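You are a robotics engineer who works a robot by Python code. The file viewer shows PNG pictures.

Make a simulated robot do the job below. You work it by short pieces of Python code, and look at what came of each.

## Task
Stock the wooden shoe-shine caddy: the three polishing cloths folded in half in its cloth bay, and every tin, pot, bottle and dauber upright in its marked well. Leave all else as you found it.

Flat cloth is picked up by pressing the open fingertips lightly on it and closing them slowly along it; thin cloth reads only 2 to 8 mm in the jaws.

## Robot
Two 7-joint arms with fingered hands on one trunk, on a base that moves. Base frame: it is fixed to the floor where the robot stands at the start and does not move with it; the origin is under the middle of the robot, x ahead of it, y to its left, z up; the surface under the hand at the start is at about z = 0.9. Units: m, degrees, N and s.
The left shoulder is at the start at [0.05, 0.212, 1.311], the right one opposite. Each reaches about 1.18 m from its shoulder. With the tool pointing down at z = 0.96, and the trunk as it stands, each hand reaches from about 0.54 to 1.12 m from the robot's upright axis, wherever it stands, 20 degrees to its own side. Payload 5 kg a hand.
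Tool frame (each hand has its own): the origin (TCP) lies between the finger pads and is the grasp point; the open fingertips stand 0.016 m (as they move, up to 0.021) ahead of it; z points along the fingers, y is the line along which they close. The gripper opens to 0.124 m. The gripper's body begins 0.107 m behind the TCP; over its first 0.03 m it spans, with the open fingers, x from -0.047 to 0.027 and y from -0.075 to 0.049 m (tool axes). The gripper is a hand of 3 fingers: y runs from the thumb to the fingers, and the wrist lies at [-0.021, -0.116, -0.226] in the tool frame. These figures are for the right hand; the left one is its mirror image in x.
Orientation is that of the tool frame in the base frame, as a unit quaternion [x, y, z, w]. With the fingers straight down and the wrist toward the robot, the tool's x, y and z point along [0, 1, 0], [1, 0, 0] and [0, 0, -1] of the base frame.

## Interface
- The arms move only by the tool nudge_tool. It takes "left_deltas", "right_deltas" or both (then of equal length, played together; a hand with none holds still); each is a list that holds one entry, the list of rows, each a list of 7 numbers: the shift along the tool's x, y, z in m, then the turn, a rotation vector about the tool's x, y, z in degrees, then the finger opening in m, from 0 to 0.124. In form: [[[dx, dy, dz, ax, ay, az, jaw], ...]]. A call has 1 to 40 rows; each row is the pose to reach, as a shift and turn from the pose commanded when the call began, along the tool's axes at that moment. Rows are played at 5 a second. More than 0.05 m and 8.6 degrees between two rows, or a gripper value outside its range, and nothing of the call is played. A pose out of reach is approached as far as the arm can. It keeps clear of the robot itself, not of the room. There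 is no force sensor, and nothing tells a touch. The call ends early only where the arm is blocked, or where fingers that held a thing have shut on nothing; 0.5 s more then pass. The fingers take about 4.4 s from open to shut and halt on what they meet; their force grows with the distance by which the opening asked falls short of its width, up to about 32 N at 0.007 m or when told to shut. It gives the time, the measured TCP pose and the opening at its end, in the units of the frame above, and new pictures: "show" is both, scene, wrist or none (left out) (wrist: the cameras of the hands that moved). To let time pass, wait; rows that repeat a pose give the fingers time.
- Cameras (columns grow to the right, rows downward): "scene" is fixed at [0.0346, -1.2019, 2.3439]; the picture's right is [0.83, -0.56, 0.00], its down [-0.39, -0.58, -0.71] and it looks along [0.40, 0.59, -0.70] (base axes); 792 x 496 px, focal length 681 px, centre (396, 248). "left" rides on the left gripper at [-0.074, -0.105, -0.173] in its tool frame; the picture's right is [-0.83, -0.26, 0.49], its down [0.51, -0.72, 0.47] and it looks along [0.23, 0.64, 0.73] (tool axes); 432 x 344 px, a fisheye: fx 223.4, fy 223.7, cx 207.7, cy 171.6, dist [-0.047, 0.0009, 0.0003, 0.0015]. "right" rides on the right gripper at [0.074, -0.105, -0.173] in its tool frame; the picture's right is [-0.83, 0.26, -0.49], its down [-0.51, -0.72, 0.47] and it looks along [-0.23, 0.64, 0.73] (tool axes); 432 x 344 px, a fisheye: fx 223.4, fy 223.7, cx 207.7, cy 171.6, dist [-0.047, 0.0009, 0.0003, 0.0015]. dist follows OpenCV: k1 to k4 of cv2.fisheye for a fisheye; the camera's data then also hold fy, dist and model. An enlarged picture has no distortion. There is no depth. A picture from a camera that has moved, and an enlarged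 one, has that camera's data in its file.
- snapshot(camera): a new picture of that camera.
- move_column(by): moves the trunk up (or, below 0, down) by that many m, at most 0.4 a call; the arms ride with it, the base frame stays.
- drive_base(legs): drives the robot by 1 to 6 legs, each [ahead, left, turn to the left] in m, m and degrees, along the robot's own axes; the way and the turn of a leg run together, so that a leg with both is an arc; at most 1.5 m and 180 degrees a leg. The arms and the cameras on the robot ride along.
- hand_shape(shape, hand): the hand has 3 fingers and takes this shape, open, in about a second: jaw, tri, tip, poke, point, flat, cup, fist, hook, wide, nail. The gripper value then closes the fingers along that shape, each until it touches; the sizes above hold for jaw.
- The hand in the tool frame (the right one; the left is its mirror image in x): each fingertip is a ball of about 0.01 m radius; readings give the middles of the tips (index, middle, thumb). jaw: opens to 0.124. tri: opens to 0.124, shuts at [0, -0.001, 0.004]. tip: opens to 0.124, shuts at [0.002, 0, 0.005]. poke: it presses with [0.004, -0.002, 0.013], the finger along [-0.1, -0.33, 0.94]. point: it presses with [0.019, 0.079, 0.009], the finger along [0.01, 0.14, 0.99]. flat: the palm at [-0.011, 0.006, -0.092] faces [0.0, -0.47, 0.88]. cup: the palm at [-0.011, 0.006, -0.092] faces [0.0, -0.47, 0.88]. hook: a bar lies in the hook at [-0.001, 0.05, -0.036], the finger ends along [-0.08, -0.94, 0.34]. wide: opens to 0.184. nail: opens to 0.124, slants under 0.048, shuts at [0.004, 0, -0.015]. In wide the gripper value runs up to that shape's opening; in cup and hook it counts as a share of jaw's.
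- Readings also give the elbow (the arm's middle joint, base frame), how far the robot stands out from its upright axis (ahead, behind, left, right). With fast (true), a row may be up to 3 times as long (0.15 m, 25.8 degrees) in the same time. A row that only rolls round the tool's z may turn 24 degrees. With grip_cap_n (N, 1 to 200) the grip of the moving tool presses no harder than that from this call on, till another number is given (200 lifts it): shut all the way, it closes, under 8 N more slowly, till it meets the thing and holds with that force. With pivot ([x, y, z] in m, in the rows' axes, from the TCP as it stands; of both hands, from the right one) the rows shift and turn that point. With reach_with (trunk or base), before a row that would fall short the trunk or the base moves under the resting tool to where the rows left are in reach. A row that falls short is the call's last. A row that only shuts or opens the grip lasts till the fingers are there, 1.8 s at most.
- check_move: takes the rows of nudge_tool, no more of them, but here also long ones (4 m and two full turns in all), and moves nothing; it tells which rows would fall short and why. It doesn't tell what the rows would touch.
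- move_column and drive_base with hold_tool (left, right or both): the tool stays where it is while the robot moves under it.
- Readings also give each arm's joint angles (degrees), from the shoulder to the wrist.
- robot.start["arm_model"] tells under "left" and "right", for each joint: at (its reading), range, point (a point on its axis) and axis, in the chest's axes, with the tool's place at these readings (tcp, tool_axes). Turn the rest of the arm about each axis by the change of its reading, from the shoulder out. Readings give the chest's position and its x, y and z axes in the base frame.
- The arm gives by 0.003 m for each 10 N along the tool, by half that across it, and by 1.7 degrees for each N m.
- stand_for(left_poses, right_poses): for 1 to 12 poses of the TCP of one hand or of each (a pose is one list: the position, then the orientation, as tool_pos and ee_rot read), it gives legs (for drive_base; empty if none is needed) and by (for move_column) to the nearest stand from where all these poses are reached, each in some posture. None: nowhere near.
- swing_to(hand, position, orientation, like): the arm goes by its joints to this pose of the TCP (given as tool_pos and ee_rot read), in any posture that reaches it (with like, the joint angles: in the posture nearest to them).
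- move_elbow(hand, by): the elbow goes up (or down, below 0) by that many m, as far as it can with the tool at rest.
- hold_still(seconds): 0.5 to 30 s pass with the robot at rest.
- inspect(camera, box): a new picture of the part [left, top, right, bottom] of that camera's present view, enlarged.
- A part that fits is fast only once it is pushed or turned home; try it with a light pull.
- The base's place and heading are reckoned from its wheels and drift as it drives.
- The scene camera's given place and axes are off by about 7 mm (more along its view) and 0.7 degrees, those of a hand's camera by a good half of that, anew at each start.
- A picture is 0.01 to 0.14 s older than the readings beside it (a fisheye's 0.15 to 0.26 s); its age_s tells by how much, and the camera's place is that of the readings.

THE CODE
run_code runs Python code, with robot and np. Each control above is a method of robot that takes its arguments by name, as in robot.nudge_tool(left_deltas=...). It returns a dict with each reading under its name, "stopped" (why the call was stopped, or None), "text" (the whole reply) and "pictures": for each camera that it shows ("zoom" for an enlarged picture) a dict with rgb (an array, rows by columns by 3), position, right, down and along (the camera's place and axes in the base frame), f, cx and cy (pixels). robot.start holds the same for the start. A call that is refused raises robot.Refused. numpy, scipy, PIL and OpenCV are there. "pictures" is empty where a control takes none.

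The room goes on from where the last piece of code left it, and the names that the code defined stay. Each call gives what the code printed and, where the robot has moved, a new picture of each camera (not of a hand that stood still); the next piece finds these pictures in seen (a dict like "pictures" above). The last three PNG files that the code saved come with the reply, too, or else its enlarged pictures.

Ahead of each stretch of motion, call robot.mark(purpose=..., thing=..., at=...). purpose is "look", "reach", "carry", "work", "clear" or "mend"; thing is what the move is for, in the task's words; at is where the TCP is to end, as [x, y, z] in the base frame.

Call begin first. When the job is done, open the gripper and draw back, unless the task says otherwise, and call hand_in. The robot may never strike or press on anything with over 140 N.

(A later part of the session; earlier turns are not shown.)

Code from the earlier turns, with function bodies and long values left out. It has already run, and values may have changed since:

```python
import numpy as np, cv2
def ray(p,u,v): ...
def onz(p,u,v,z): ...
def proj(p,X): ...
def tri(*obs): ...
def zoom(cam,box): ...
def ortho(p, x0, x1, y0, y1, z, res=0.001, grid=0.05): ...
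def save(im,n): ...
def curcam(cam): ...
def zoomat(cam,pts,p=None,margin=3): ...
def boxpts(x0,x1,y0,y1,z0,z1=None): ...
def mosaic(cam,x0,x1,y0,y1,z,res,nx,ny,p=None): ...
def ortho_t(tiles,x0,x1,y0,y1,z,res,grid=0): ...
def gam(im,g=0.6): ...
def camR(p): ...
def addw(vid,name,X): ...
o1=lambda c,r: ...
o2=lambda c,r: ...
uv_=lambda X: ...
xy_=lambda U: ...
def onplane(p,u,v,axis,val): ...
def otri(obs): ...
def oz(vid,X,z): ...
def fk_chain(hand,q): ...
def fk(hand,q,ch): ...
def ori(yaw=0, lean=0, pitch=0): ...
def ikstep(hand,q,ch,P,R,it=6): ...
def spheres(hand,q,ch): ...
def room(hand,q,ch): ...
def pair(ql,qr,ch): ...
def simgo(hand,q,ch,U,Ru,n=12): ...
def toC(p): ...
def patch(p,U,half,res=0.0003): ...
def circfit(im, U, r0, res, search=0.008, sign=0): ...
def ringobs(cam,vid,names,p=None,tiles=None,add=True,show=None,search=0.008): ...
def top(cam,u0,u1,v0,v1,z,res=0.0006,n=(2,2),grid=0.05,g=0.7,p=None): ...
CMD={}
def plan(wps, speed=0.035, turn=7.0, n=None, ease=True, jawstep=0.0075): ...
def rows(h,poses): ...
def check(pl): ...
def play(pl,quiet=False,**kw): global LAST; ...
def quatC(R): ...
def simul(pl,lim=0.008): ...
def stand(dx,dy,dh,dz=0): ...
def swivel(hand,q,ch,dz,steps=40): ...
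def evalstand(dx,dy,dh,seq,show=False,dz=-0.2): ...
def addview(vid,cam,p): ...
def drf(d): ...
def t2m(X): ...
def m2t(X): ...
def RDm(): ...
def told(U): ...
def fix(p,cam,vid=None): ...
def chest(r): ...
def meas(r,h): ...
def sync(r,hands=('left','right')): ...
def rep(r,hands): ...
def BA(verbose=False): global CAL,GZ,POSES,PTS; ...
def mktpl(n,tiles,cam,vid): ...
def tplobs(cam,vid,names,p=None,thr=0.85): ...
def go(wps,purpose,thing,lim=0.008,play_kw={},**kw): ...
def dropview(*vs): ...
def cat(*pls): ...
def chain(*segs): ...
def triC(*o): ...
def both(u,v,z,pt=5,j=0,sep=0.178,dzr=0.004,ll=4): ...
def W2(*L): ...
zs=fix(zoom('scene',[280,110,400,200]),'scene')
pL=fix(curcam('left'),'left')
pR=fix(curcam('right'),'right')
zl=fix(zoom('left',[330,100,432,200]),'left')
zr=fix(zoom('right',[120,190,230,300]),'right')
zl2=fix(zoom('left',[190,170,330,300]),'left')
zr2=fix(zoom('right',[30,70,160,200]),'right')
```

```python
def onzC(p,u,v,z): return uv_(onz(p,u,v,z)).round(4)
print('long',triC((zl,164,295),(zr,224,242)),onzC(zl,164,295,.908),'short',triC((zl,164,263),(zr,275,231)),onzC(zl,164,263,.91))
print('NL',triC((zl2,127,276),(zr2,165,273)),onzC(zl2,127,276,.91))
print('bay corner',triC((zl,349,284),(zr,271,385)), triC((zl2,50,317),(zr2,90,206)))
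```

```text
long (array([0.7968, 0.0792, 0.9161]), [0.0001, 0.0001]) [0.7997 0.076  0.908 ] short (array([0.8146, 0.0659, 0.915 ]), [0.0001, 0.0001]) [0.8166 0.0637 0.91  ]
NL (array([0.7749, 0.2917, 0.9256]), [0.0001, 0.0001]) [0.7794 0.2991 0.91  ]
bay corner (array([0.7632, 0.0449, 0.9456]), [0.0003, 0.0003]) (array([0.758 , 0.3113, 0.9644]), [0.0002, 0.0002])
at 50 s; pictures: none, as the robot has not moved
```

```python
w=W2(both(.868,.183,.972),both(.915,.183,.936)); w['left'][1][0][0]=.908; w['right'][1][0][0]=.918
r=go(w,'work','fold the white polishing cloth into the bay',speed=0.018,lim=0.003)
save(gam(top('right',0.75,0.99,0.02,0.36,0.91,res=0.0005,n=(2,2),g=1),0.6),'a.png');save(gam(top('left',0.75,0.99,0.02,0.36,0.91,res=0.0005,n=(2,2),g=1),0.5),'b.png')
```

```text
rows 10 {('r', 'top'): (0.059, 'hand', 9), ('l', 'side'): (0.024, 'wrist', 0), ('l', 'top'): (0.056, 'hand', 9), 'pair': (0.009, 'cam', 'cam', 8)} {'right': [94.0, -2.0, -76.0, 39.0, -137.0, 52.0, -137.0], 'left': [78.0, 12.0, -11.0, 44.0, 20.0, -60.0, -11.0]}
t 52.5 chest [0.0304, -0.2593, 1.3184]
right U [0.9179 0.0933 0.9408] err mm [-0.1 -0.7  0.8] deg [ 0.2 -0.   0.1] w 0.0 q [94.5, -1.2, -77.0, 39.3, -136.6, 52.2, -136.2] elbow [ 0.51  -0.31   1.194]
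   tips [[0.0087, -0.0007, 0.0035], [-0.0167, -0.0027, 0.0029], [-0.0013, -0.011, 0.0013]] z [0.9274, 0.9273, 0.9285]
left U [0.9078 0.2719 0.9359] err mm [-0.2 -0.1 -0.1] deg [ 0.2 -0.1 -0.1] w 0.0 q [78.0, 12.3, -10.9, 44.6, 19.8, -59.7, -11.6] elbow [0.352 0.139 1.095]
   tips [[-0.0092, -0.002, 0.0027], [0.0183, -0.0029, 0.0022], [0.0006, -0.0191, 0.0032]] z [0.9224, 0.9248, 0.921]
at 52 s; pictures: scene, right, left, a.png, b.png
```

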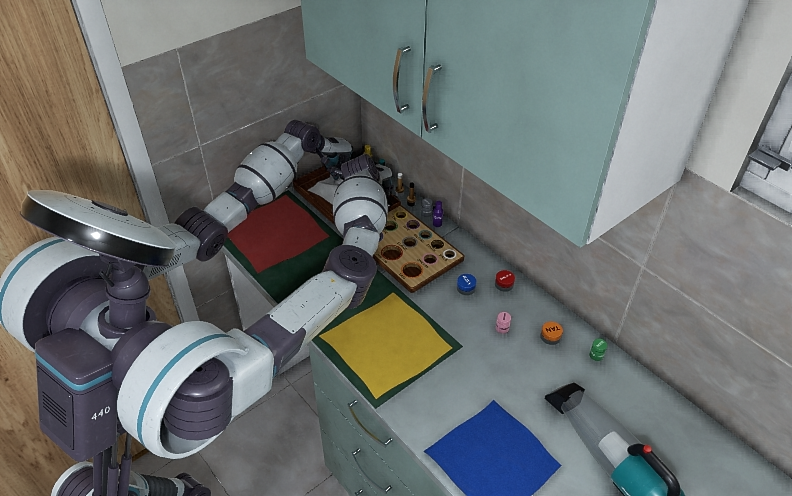

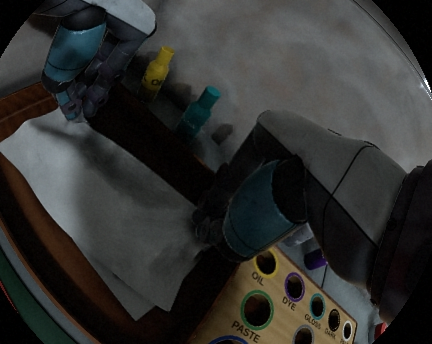

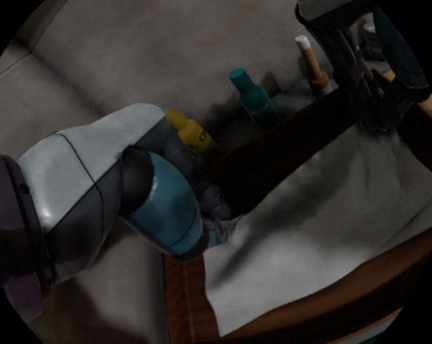

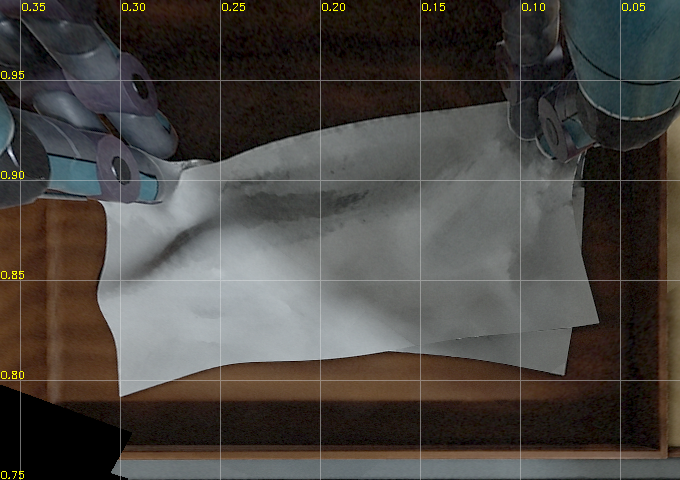

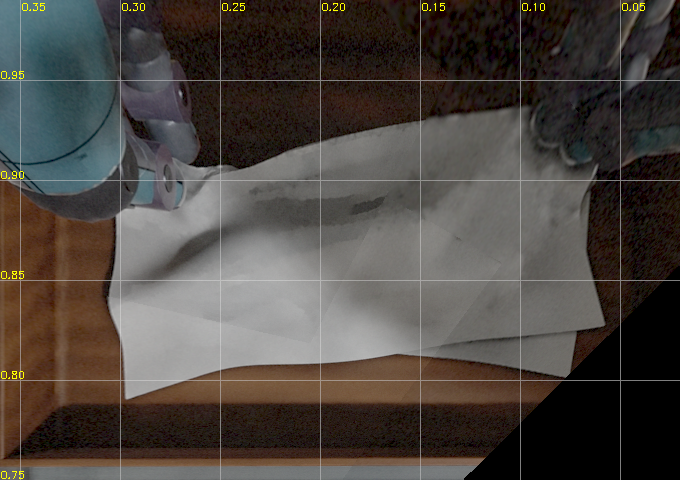

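```python
r=go({'left':[([.936,.274,.934],ori(6,4,6),0)]},'work','straighten the white polishing cloth in the bay',speed=0.01,lim=0.003)
save(gam(top('right',0.75,0.99,0.02,0.36,0.91,res=0.0005,n=(2,2),g=1),0.6),'a.png');save(gam(top('left',0.75,0.99,0.02,0.36,0.91,res=0.0005,n=(2,2),g=1),0.5),'b.png')
```

```text
rows 5 {('l', 'side'): (0.023, 'wrist', 2), ('l', 'top'): (0.054, 'hand', 3), 'pair': (0.012, 'cam', 'cam', 0)} {'left': [84.0, 10.0, -11.0, 33.0, 20.0, -53.0, -14.0]}
t 53.8 chest [0.0305, -0.2594, 1.3184]
left U [0.9361 0.2731 0.9344] err mm [ 0.1 -0.9  0.4] deg [ 0.1 -0.3 -0.1] w 0.0 q [83.3, 10.5, -11.0, 33.5, 20.2, -53.3, -14.0] elbow [0.375 0.129 1.133]
   tips [[-0.0092, -0.002, 0.0027], [0.0183, -0.0029, 0.0022], [0.0006, -0.0191, 0.0032]] z [0.9209, 0.9232, 0.9192]
at 54 s; pictures: scene, left, a.png, b.png
```

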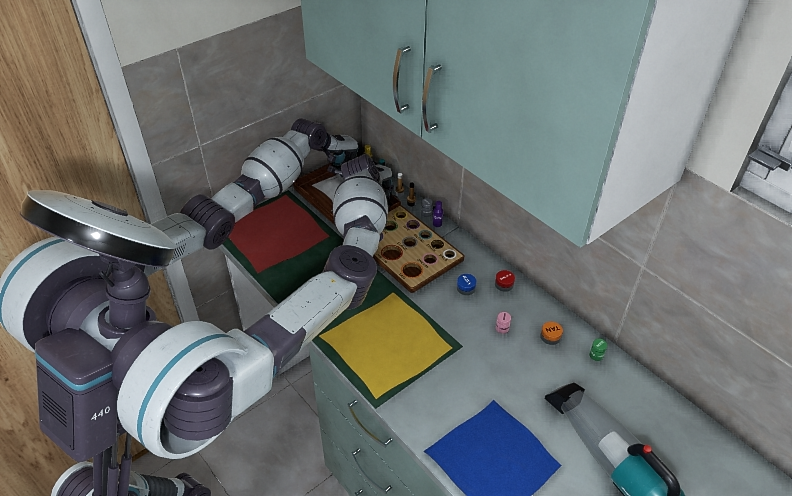

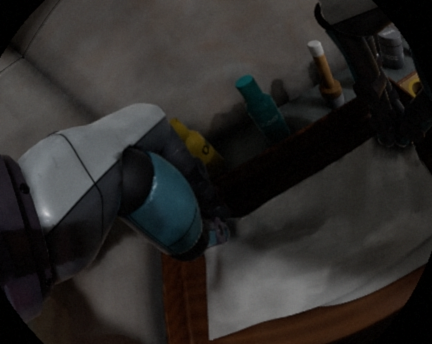

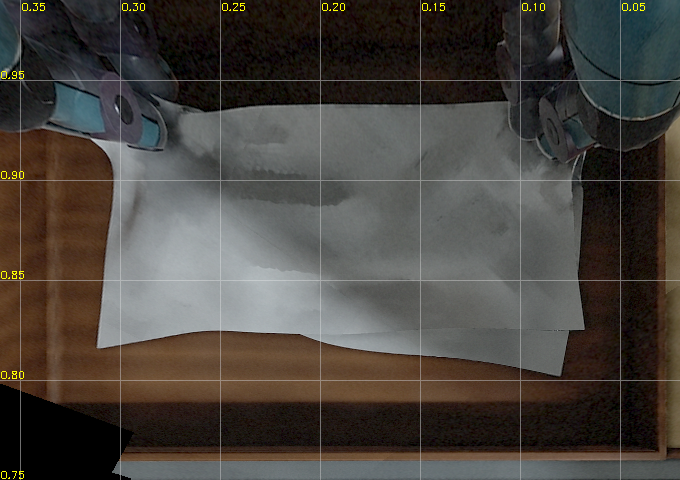

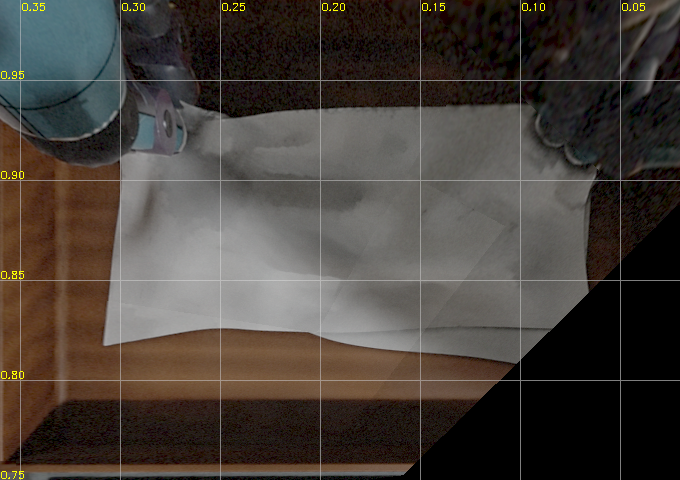

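```python
w=W2(both(.88,.183,1.0),both(.80,.183,1.075),both(.735,.183,1.07),both(.745,.183,1.045),both(.80,.183,1.02),both(.865,.183,.975),both(.926,.183,.938))
w['left'][-1][0][0]=.932; w['right'][-1][0][0]=.924
r=go(w,'mend','lay the white polishing cloth flat in the bay',speed=0.026,lim=0.003)
def bayview(n=''):
    save(gam(top('right',0.75,0.99,0.02,0.36,0.912,res=0.0005,n=(2,2),g=1),0.6),'a.png');save(gam(top('left',0.75,0.99,0.02,0.36,0.912,res=0.0005,n=(2,2),g=1),0.5),'b.png')
bayview()
```

```text
rows 25 {('l', 'side'): (0.023, 'wrist', 0), ('l', 'top'): (0.058, 'hand', 24), 'pair': (0.011, 'cam', 'cam', 6)} {'right': [95.0, -2.0, -77.0, 37.0, -136.0, 51.0, -138.0], 'left': [83.0, 11.0, -11.0, 34.0, 20.0, -55.0, -13.0]}
t 59.3 chest [0.0303, -0.2593, 1.318]
right U [0.9239 0.0936 0.9429] err mm [-0.1 -0.4  0.9] deg [ 0.2 -0.   0.1] w 0.0 q [95.2, -2.1, -77.4, 37.1, -135.3, 51.3, -137.4] elbow [ 0.508 -0.303  1.198]
   tips [[0.0087, -0.0007, 0.0035], [-0.0165, -0.0023, 0.0031], [-0.0007, -0.0113, 0.0014]] z [0.9295, 0.9293, 0.9305]
left U [0.9322 0.2716 0.9377] err mm [ 0.2 -0.4 -0.3] deg [ 0.2  0.  -0.1] w 0.0 q [83.5, 10.5, -11.2, 34.1, 19.7, -55.2, -13.4] elbow [0.376 0.129 1.133]
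   tips [[-0.0092, -0.002, 0.0027], [0.0183, -0.0029, 0.0022], [0.0006, -0.0191, 0.0032]] z [0.9242, 0.9266, 0.9229]
at 62 s; pictures: scene, right, left, a.png, b.png
```

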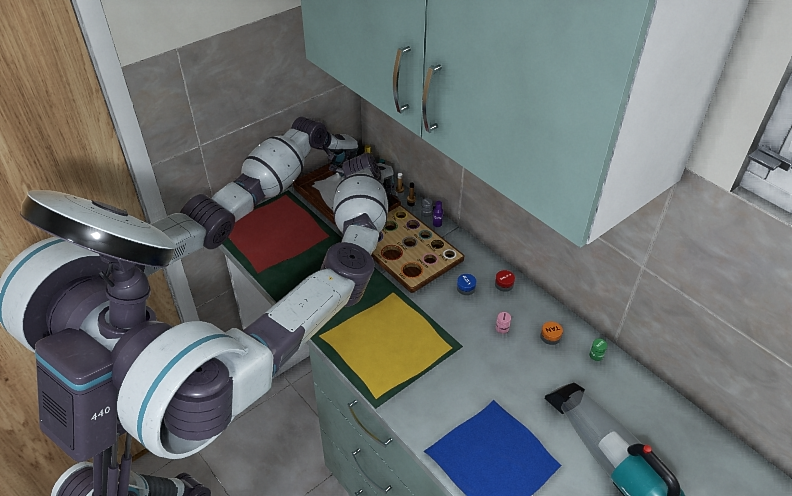

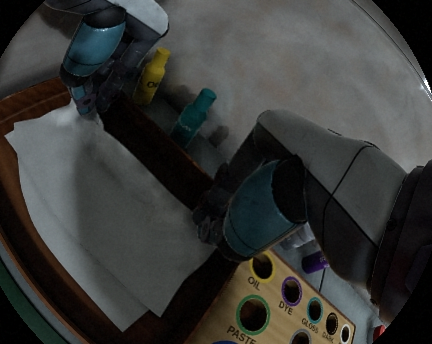

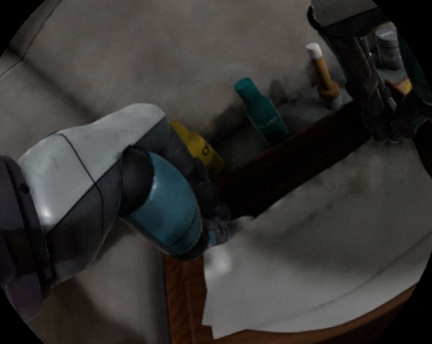

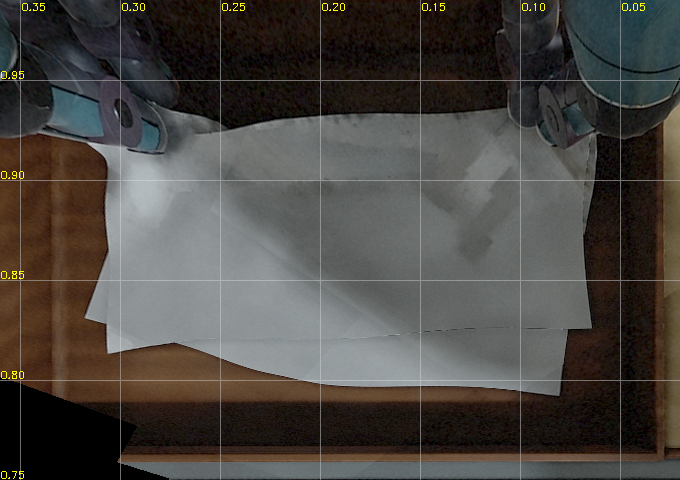

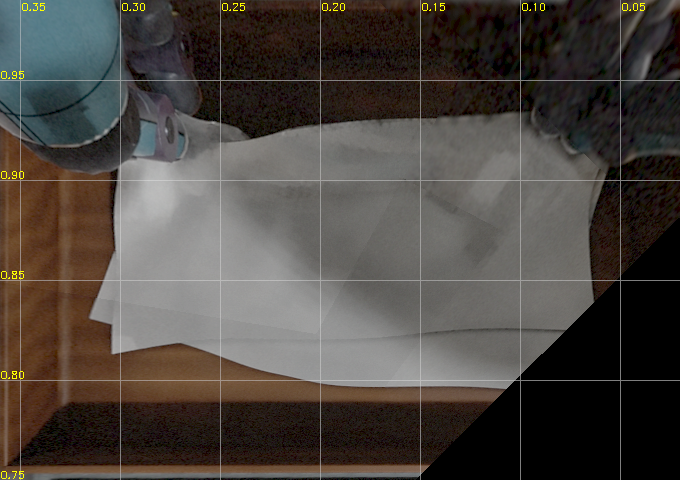

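```python
w={'right':[([.865,.097,.985],ori(20,1,5),0),([.81,.1,1.024],ori(20,1,5),0),([.792,.1,1.022],ori(20,1,5),0),([.794,.1,1.004],ori(20,1,5),0)],
   'left':[([.89,.272,.968],ori(6,4,5),0),([.855,.269,.992],ori(6,4,5),0),([.843,.268,.992],ori(6,4,5),0),([.843,.269,.983],ori(6,4,5),0)]}
r=go(w,'work','even the edges of the white polishing cloth',speed=0.02,lim=0.003)
bayview()
zl=fix(zoom('left',[330,100,432,220]),'left'); zr=fix(zoom('right',[120,190,230,300]),'right'); save(np.hstack([gam(zl['rgb']),gam(zr['rgb'])]),'c.png')
```

```text
rows 12 {('l', 'side'): (0.024, 'wrist', 2), 'pair': (0.017, 'cam', 'cam', 0)} {'right': [96.0, 9.0, -79.0, 72.0, -141.0, 70.0, -119.0], 'left': [70.0, 16.0, -9.0, 66.0, 21.0, -73.0, -8.0]}
t 65.6 chest [0.0307, -0.2593, 1.318]
right U [0.7942 0.0995 1.0041] err mm [ 0.2 -0.5  0.1] deg [ 0.2 -0.   0.1] w 0.0 q [96.3, 8.8, -80.4, 72.2, -140.7, 69.4, -118.0] elbow [ 0.534 -0.39   1.205]
   tips [[0.0087, -0.0007, 0.0035], [-0.0165, -0.0023, 0.0031], [-0.0022, -0.0114, 0.0019]] z [0.9907, 0.9905, 0.9912]
left U [0.8433 0.268  0.9828] err mm [ 0.3 -1.  -0.2] deg [ 0.1 -0.1 -0.1] w 0.0 q [70.1, 16.2, -9.2, 66.1, 20.5, -72.6, -7.8] elbow [0.305 0.161 1.044]
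   tips [[-0.0092, -0.002, 0.0027], [0.0183, -0.0029, 0.0022], [0.0006, -0.0191, 0.0032]] z [0.9693, 0.9717, 0.968]
at 66 s; pictures: scene, right, left, a.png, b.png, c.png
```

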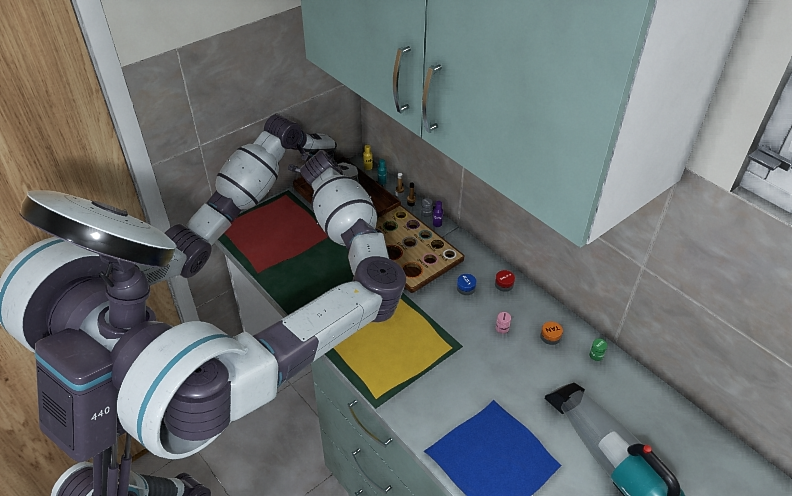

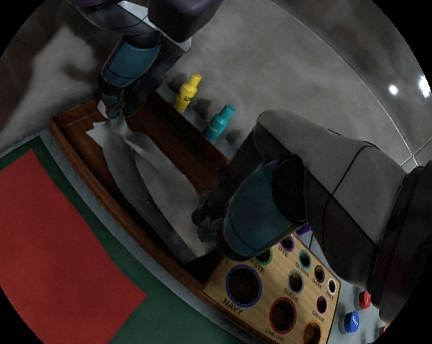

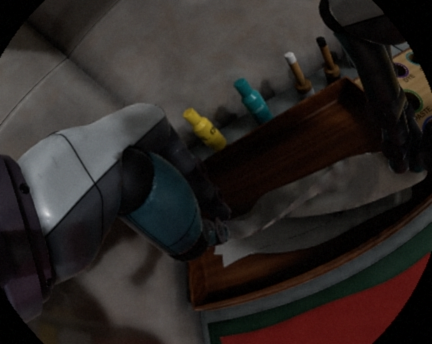

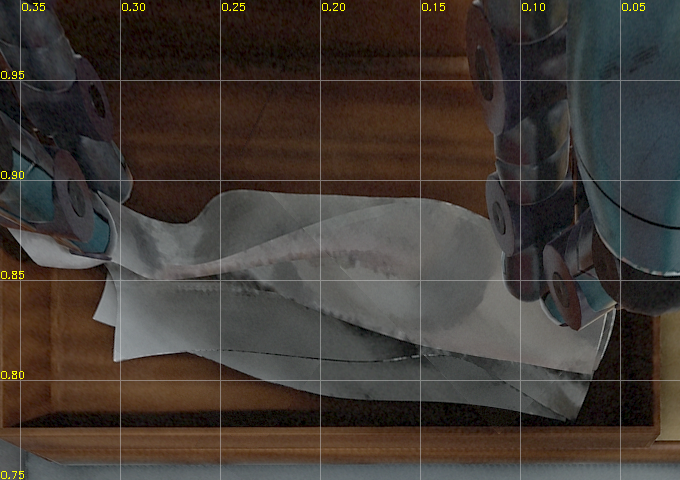

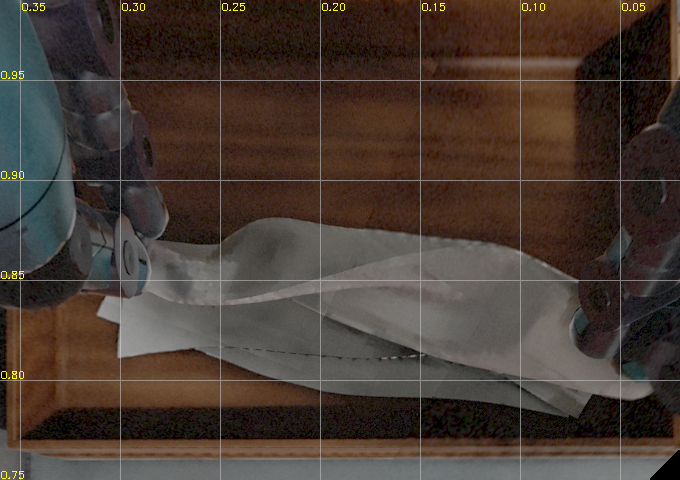

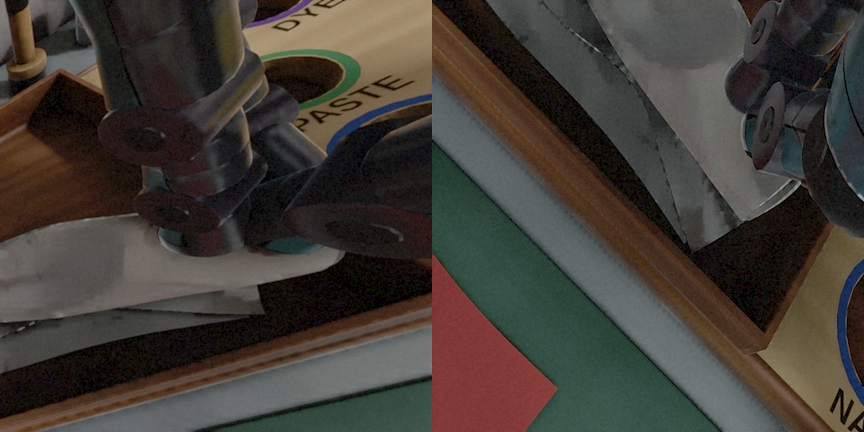

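```python
w={'right':[([.842,.096,.975],ori(20,1,5),0),([.884,.093,.94],ori(20,1,5),0)],
   'left':[([.882,.271,.962],ori(6,4,5),0),([.918,.271,.936],ori(6,4,5),0)]}
r=go(w,'work','fold the white polishing cloth into the bay',speed=0.02,lim=0.003)
bayview()
```

```text
rows 8 {('r', 'top'): (0.059, 'hand', 7), ('l', 'side'): (0.025, 'wrist', 3), ('l', 'top'): (0.056, 'hand', 7), 'pair': (0.033, 'fore', 'cam', 0)} {'right': [94.0, 3.0, -80.0, 50.0, -138.0, 56.0, -129.0], 'left': [80.0, 12.0, -11.0, 41.0, 20.0, -58.0, -12.0]}
t 67.9 chest [0.0305, -0.2594, 1.318]
right U [0.8838 0.0918 0.9407] err mm [-0.2 -1.2  0.7] deg [ 0.2 -0.   0.1] w 0.0 q [94.7, 3.3, -81.0, 50.8, -137.7, 55.9, -128.3] elbow [ 0.52  -0.345  1.191]
   tips [[0.0087, -0.0007, 0.0035], [-0.0165, -0.0023, 0.0031], [-0.0022, -0.0114, 0.0019]] z [0.9273, 0.9271, 0.9278]
left U [0.918  0.2699 0.9358] err mm [ 0.  -1.1 -0.2] deg [ 0.2  0.  -0.1] w 0.0 q [80.0, 11.5, -11.0, 40.7, 19.5, -58.1, -12.2] elbow [0.361 0.134 1.108]
   tips [[-0.0092, -0.002, 0.0027], [0.0183, -0.0029, 0.0022], [0.0006, -0.0191, 0.0032]] z [0.9223, 0.9247, 0.921]
at 68 s; pictures: scene, right, left, a.png, b.png
```

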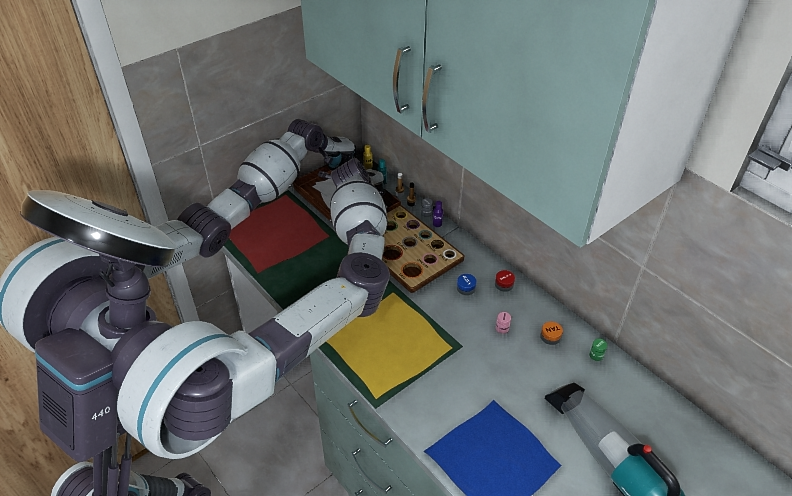

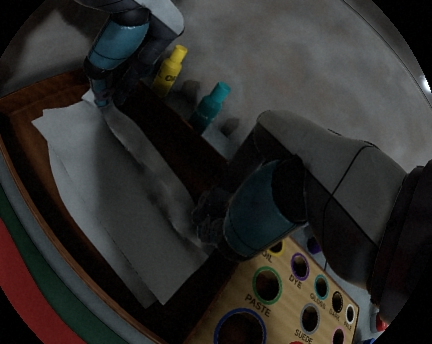

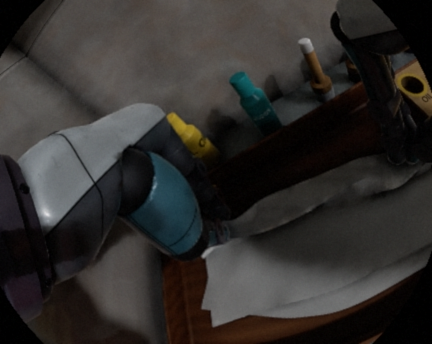

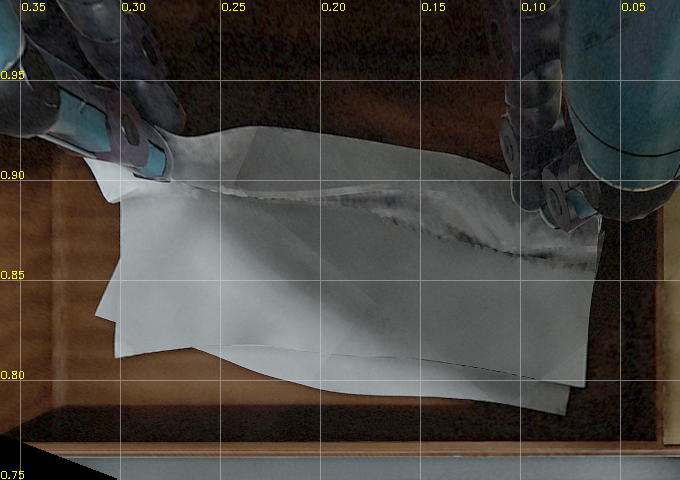

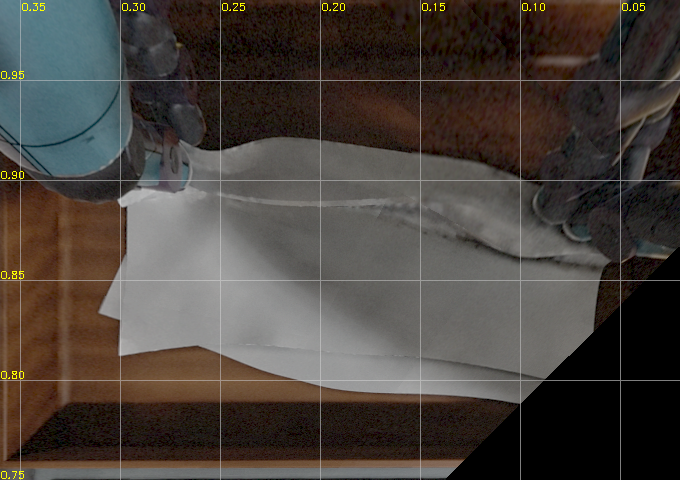

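```python
pl=chain(({'right':[([.898,.093,.94],ori(20,1,5),.028)],'left':[([.928,.271,.936],ori(6,4,5),.028)]},dict(jawstep=0.0056,ease=False)),
  ({'right':[([.898,.093,.985],ori(20,1,5),.036),([.78,.10,1.02],ori(20,1,4),.046),([.66,.108,.99],ori(20,1,2),.046)],'left':[([.922,.271,.981],ori(6,4,5),.036),([.785,.275,1.016],ori(6,4,4),.046),([.66,.283,.986],ori(7,3.5,1.3),.046)]},dict(speed=0.035)))
if simul(pl,0.003):
    robot.mark(purpose='clear',thing='white polishing cloth',at=told([.66,.283,.986])); r=play(pl)
    bayview(); save(top('scene',0.43,0.99,0.02,0.36,0.906,res=0.0007,n=(2,1)),'c.png')
```

```text
rows 17 {('r', 'top'): (0.059, 'hand', 0), ('l', 'side'): (0.012, 'wrist', 16), ('l', 'top'): (0.056, 'hand', 0), 'pair': (0.009, 'cam', 'cam', 13)} {'right': [95.0, 10.0, -83.0, 89.0, -142.0, 81.0, -106.0], 'left': [52.0, 25.0, -1.0, 97.0, 26.0, -89.0, -4.0]}
t 72.3 chest [0.0307, -0.2594, 1.3181]
right U [0.6596 0.1068 0.9899] err mm [-0.4 -1.2 -0.1] deg [-0.2 -0.3  0.3] w 0.0434 q [93.8, 9.9, -82.1, 89.4, -142.9, 81.6, -107.1] elbow [ 0.529 -0.401  1.184]
   tips [[0.0092, 0.0321, 0.0057], [-0.0162, 0.0312, 0.0046], [-0.0003, -0.033, 0.0041]] z [0.9756, 0.9763, 0.9745]
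left U [0.6603 0.2826 0.9845] err mm [ 0.3 -0.4 -1.5] deg [ 0.  -0.2 -0.1] w 0.0451 q [52.1, 24.8, -1.3, 96.7, 26.0, -89.1, -3.6] elbow [0.176 0.202 0.963]
   tips [[-0.0078, 0.0324, 0.0051], [0.0159, 0.0319, 0.005], [0.0, -0.0338, 0.0038]] z [0.9698, 0.9713, 0.9699]
at 72 s; pictures: scene, right, left, a.png, b.png, c.png
```

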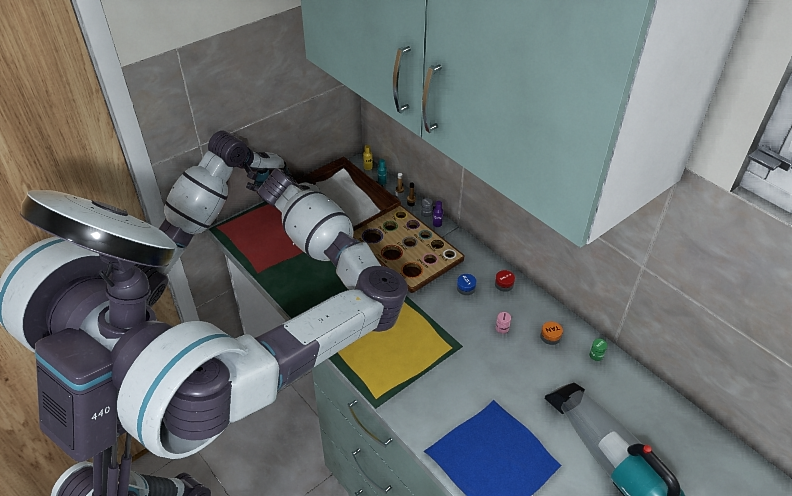

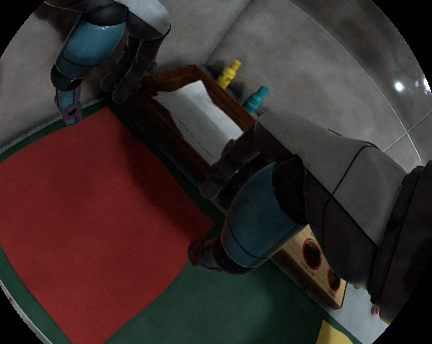

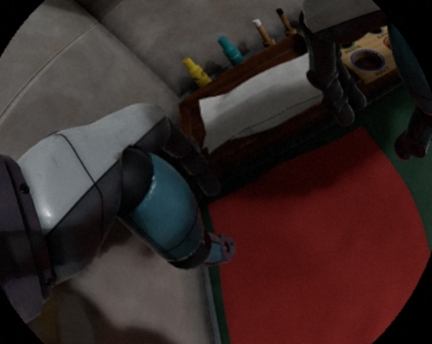

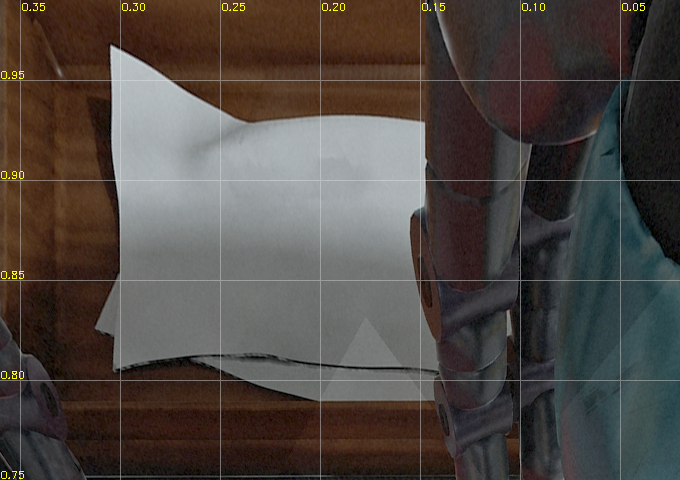

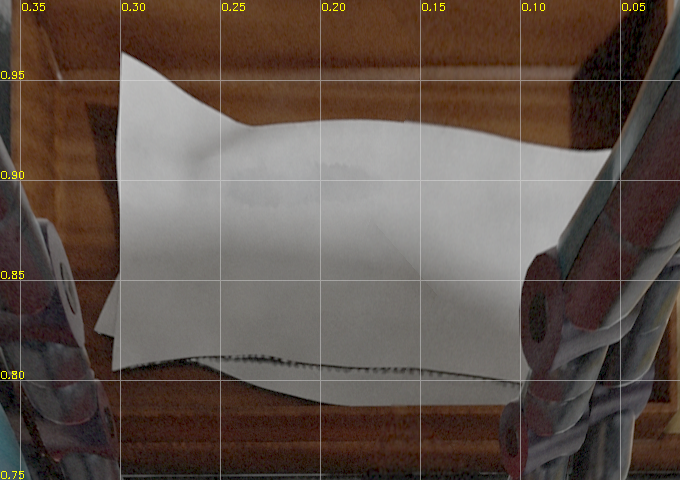

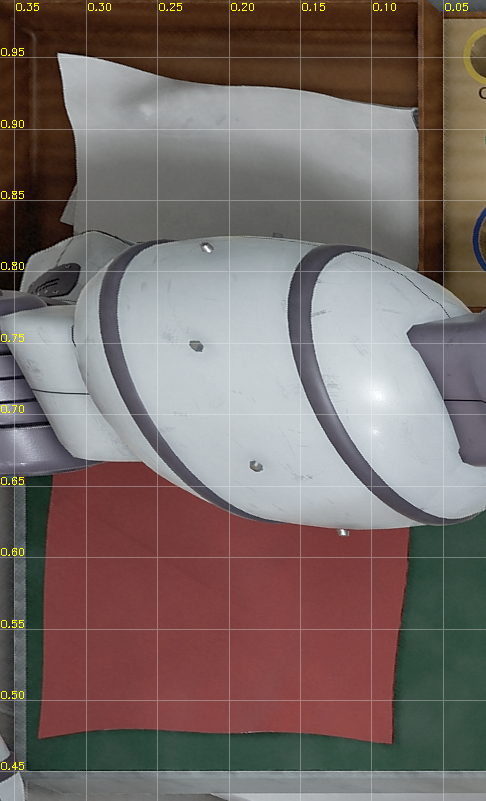

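```python
OL=ori(9,2.5,1.3); OR=ori(22,1,2.0)
PR=np.array([.603,.106,.9197]); PL=np.array([.608,.283,.9157])
pl=chain(({'right':[(PR+[0,0,.022],OR,.046)],'left':[(PL+[0,0,.022],OL,.046)]},dict(speed=0.03,ease=False)),({'right':[(PR,OR,.046)],'left':[(PL,OL,.046)]},dict(speed=0.007,ease=False)))
if simul(pl,0.003):
    robot.mark(purpose='reach',thing='red polishing cloth',at=told(PL)); r=play(pl)
```

```text
rows 7 {('r', 'top'): (0.038, 'hand', 6), ('l', 'side'): (0.012, 'wrist', 0), ('l', 'top'): (0.034, 'hand', 6), 'pair': (0.012, 'cam', 'cam', 0)} {'right': [89.0, 10.0, -86.0, 94.0, -148.0, 81.0, -102.0], 'left': [42.0, 25.0, 2.0, 102.0, 26.0, -85.0, -2.0]}
t 74.1 chest [0.0292, -0.2605, 1.3183]
right U [0.6025 0.1048 0.9228] err mm [-0.5 -1.2  3.1] deg [-0.  -0.2 -0.2] w 0.0437 q [89.3, 10.2, -86.6, 94.1, -147.9, 80.9, -101.7] elbow [ 0.518 -0.407  1.147]
   tips [[0.0092, 0.0321, 0.0057], [-0.0162, 0.0312, 0.0046], [-0.0002, -0.033, 0.0029]] z [0.9084, 0.9091, 0.9087]
left U [0.6071 0.2829 0.918 ] err mm [-0.9 -0.1  2.3] deg [0.  0.1 0. ] w 0.0451 q [41.8, 25.3, 1.9, 101.6, 25.9, -85.2, -2.3] elbow [0.11  0.192 0.925]
   tips [[-0.0078, 0.0324, 0.0051], [0.0159, 0.0319, 0.005], [0.0006, -0.0331, 0.0028]] z [0.9033, 0.9044, 0.9045]
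at 74 s; pictures: scene, right, left
```

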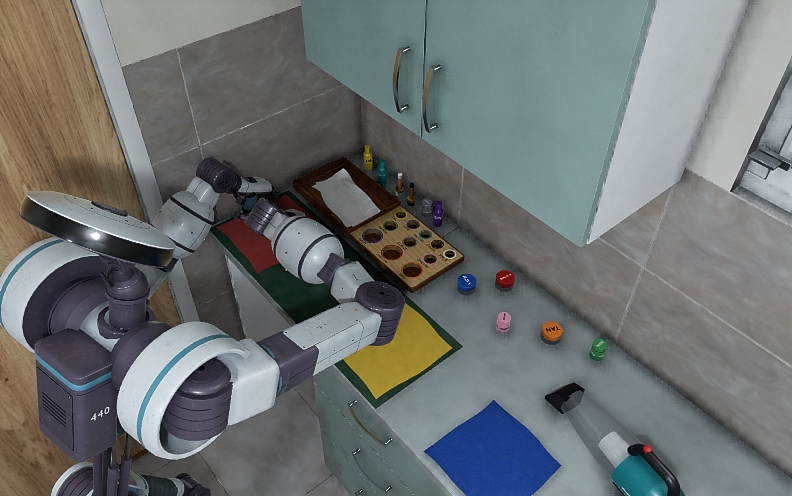

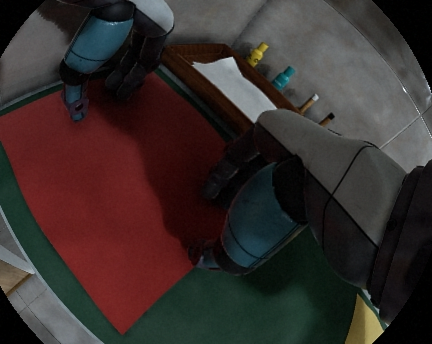

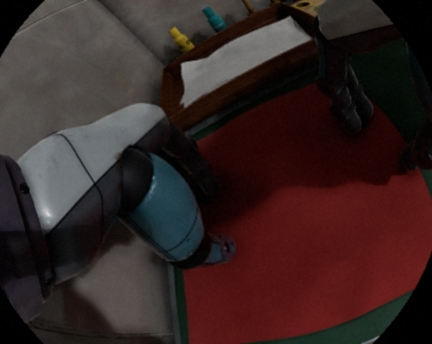

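```python
PL=PL-[0,0,.0004]
pl={'right':[(PR,OR,0)]*4,'left':[(PL,OL,0)]*4}
robot.mark(purpose='work',thing='pinch the red polishing cloth along its middle',at=told(PL))
r=play(pl)
def pinchview():
    save(np.hstack([gam(zoom('right',[20,40,190,180])['rgb']),gam(zoom('left',[150,120,310,300])['rgb']),gam(zoom('right',[130,160,260,290])['rgb'])]),'c.png')
pinchview()
save(top('right',0.45,0.77,0.03,0.37,0.906,res=0.0005,n=(2,2),g=0.7),'a.png')
```

```text
STOPPED stopped in row 2 (right hand): the held thing left the tool; the commanded pose is now the measured one
t 77.3 chest [0.0303, -0.2595, 1.3179]
right U [0.6024 0.1053 0.9228] err mm [-0.6 -0.7  3.1] deg [-0.1 -0.3 -0.2] w 0.0 q [89.4, 10.2, -86.6, 94.3, -148.0, 81.1, -101.6] elbow [ 0.519 -0.405  1.147]
   tips [[0.0089, 0.0039, 0.0047], [-0.0164, 0.0015, 0.0055], [0.0006, -0.0118, 0.0042]] z [0.9084, 0.9071, 0.9082]
left U [0.6086 0.2831 0.9165] err mm [0.6 0.1 1.2] deg [-0.1 -0.   0. ] w 0.0 q [41.9, 25.3, 1.9, 101.6, 25.9, -85.0, -2.3] elbow [0.11  0.192 0.924]
   tips [[-0.0088, 0.0015, 0.0038], [0.0159, -0.0035, 0.0007], [0.0009, -0.0098, 0.0017]] z [0.9024, 0.9064, 0.9046]
at 78 s; pictures: scene, right, left, c.png, a.png
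```

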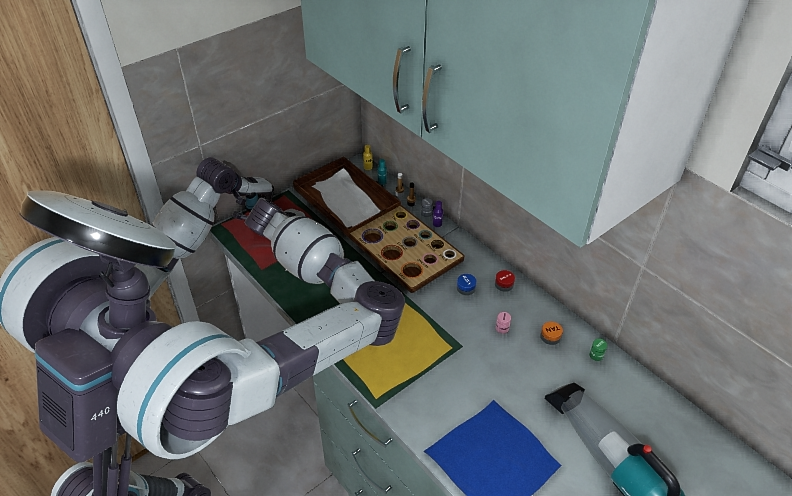

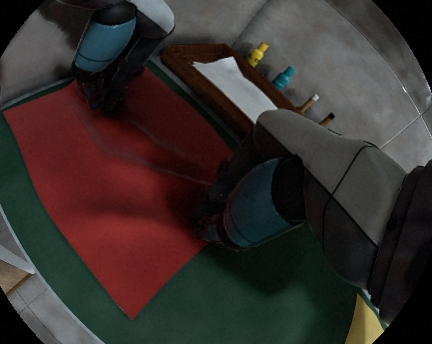

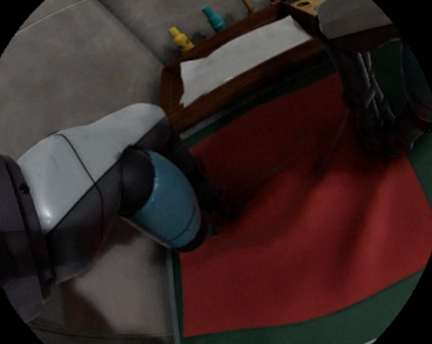

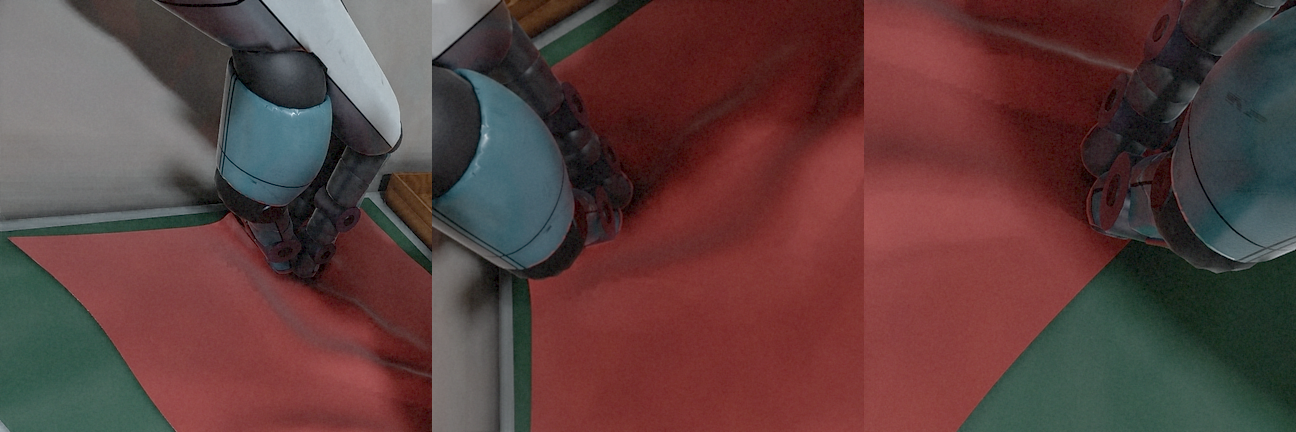

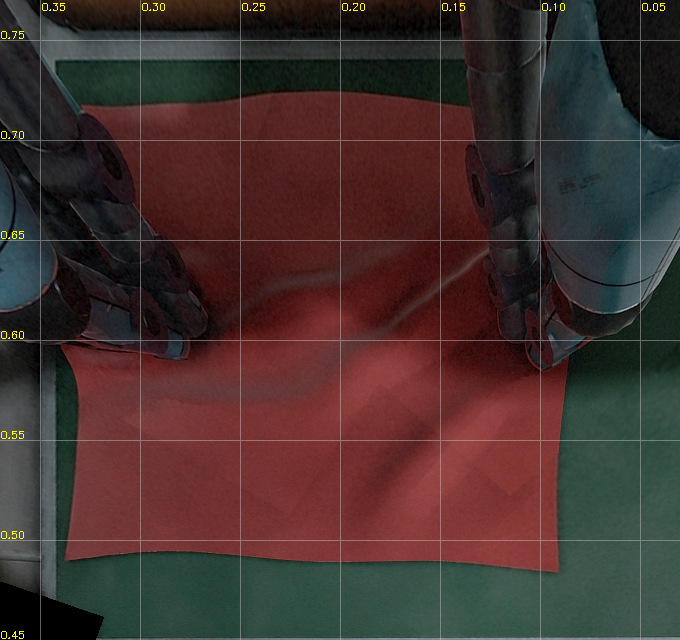

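```python
sync(r); CMD['left'][2]=CMD['right'][2]=0
r=go({'right':[(PR+[0,0,.033],OR,0)],'left':[(PL+[0,0,.033],OL,0)]},'carry','red polishing cloth',speed=0.01,lim=0.003)
pinchview()
save(top('right',0.45,0.77,0.03,0.37,0.906,res=0.0005,n=(2,2),g=0.7),'a.png'); save(top('left',0.45,0.77,0.03,0.37,0.906,res=0.0005,n=(2,2),g=0.55),'b.png')
```

```text
rows 5 {('r', 'top'): (0.045, 'hand', 0), ('l', 'side'): (0.012, 'wrist', 0), ('l', 'top'): (0.039, 'hand', 0), 'pair': (0.019, 'cam', 'cam', 2)} {'right': [91.0, 10.0, -85.0, 95.0, -146.0, 83.0, -102.0], 'left': [44.0, 26.0, 2.0, 103.0, 27.0, -88.0, -2.0]}
t 79.1 chest [0.0305, -0.2591, 1.3179]
right U [0.604  0.1064 0.9518] err mm [ 1.   0.4 -0.9] deg [0.2 0.  0.2] w 0.0 q [91.2, 10.5, -85.3, 95.4, -145.8, 82.1, -102.4] elbow [ 0.524 -0.407  1.162]
   tips [[0.009, 0.0035, 0.0054], [-0.0171, 0.0058, 0.0047], [-0.002, -0.0102, 0.004]] z [0.9367, 0.9369, 0.9374]
left U [0.6083 0.2828 0.9475] err mm [ 0.3 -0.2 -0.8] deg [0.  0.1 0. ] w 0.0 q [43.9, 25.9, 1.9, 103.0, 26.7, -88.3, -1.5] elbow [0.122 0.2   0.934]
   tips [[-0.01, 0.0038, 0.0041], [0.0161, 0.001, 0.0018], [0.0014, -0.0064, 0.0002]] z [0.933, 0.9364, 0.9372]
at 84 s; pictures: scene, right, left, c.png, a.png, b.png
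```

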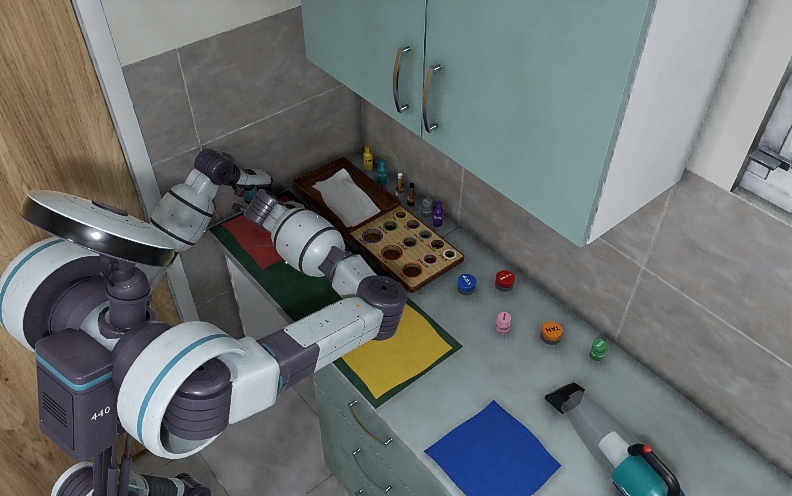

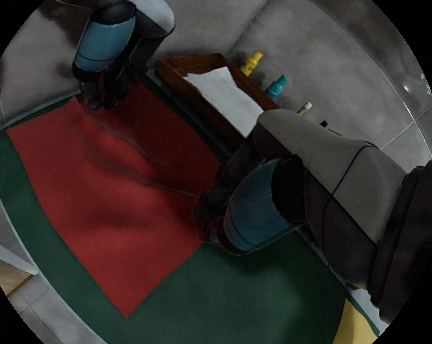

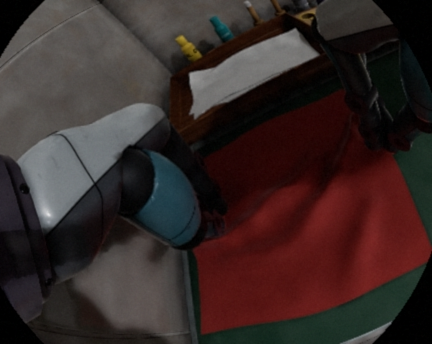

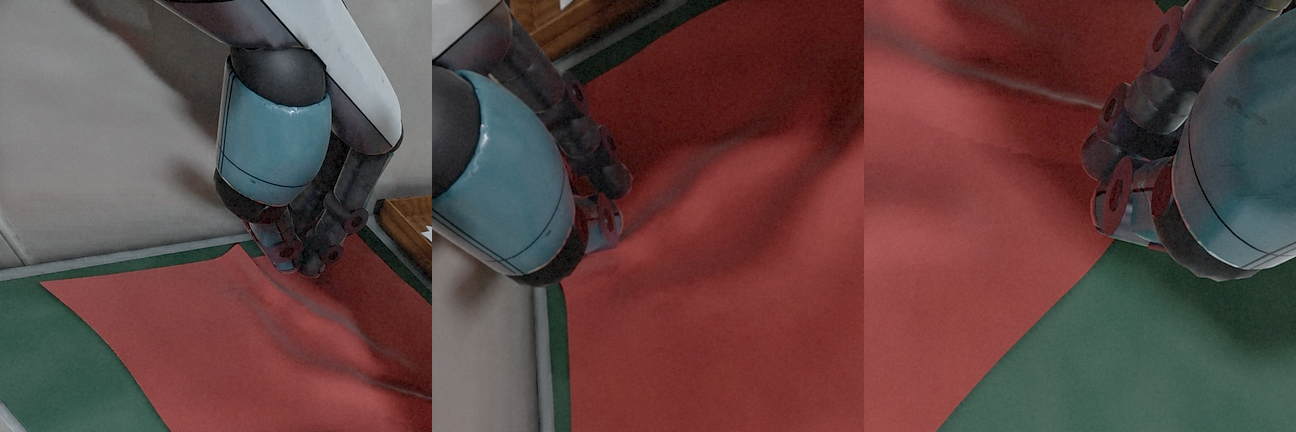

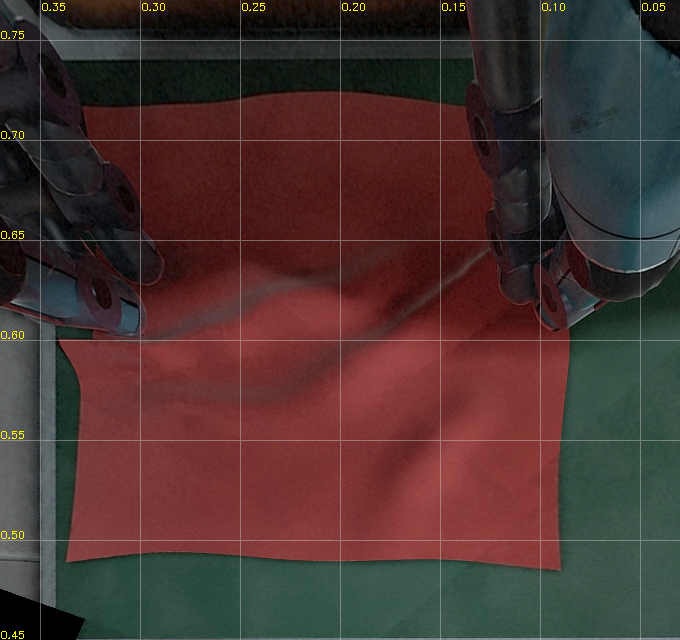

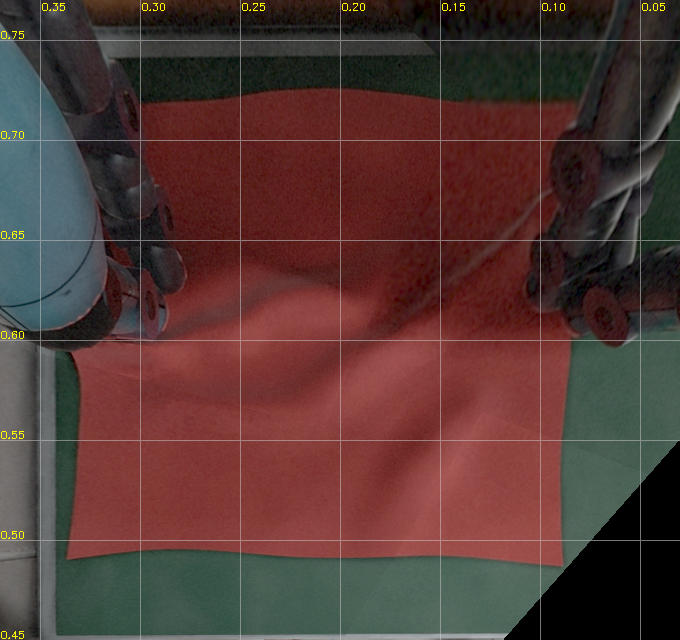

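```python
OL=ori(9,2,0.8); OR=ori(22,1,0.8)
PR=np.array([.611,.108,.9183]); PL=np.array([.607,.282,.9138])
J=.068
pl=chain(({'right':[(PR+[0,0,.022],OR,J)],'left':[(PL+[0,0,.022],OL,J)]},dict(jawstep=0.0054,ease=False)),({'right':[(PR,OR,J)],'left':[(PL,OL,J)]},dict(speed=0.005,ease=False)))
if simul(pl,0.003):
    robot.mark(purpose='mend',thing='grip the red polishing cloth anew',at=told(PL)); r=play(pl)
```

```text
rows 18 {('r', 'top'): (0.036, 'hand', 17), ('l', 'side'): (0.012, 'wrist', 2), ('l', 'top'): (0.031, 'hand', 17), 'pair': (0.011, 'cam', 'cam', 12)} {'right': [90.0, 10.0, -86.0, 92.0, -146.0, 80.0, -103.0], 'left': [42.0, 25.0, 2.0, 102.0, 26.0, -85.0, -2.0]}
t 88.1 chest [0.0295, -0.2605, 1.3184]
right U [0.6118 0.1073 0.9214] err mm [ 0.8 -0.7  3.1] deg [ 0.1 -0.3  0. ] w 0.0672 q [89.9, 10.0, -86.6, 92.1, -146.1, 79.5, -103.0] elbow [ 0.519 -0.404  1.151]
   tips [[0.0083, 0.0433, 0.0055], [-0.0154, 0.0439, 0.0042], [-0.0008, -0.0459, 0.0036]] z [0.9069, 0.9078, 0.9069]
left U [0.6066 0.2818 0.9171] err mm [-0.4 -0.2  3.3] deg [ 0.2  0.2 -0. ] w 0.066 q [42.0, 25.5, 1.7, 101.4, 26.4, -85.6, -2.0] elbow [0.111 0.193 0.926]
   tips [[-0.0089, 0.0437, 0.0054], [0.0156, 0.0436, 0.0042], [0.0006, -0.0436, 0.003]] z [0.9018, 0.904, 0.9037]
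at 88 s; pictures: scene, right, left
```

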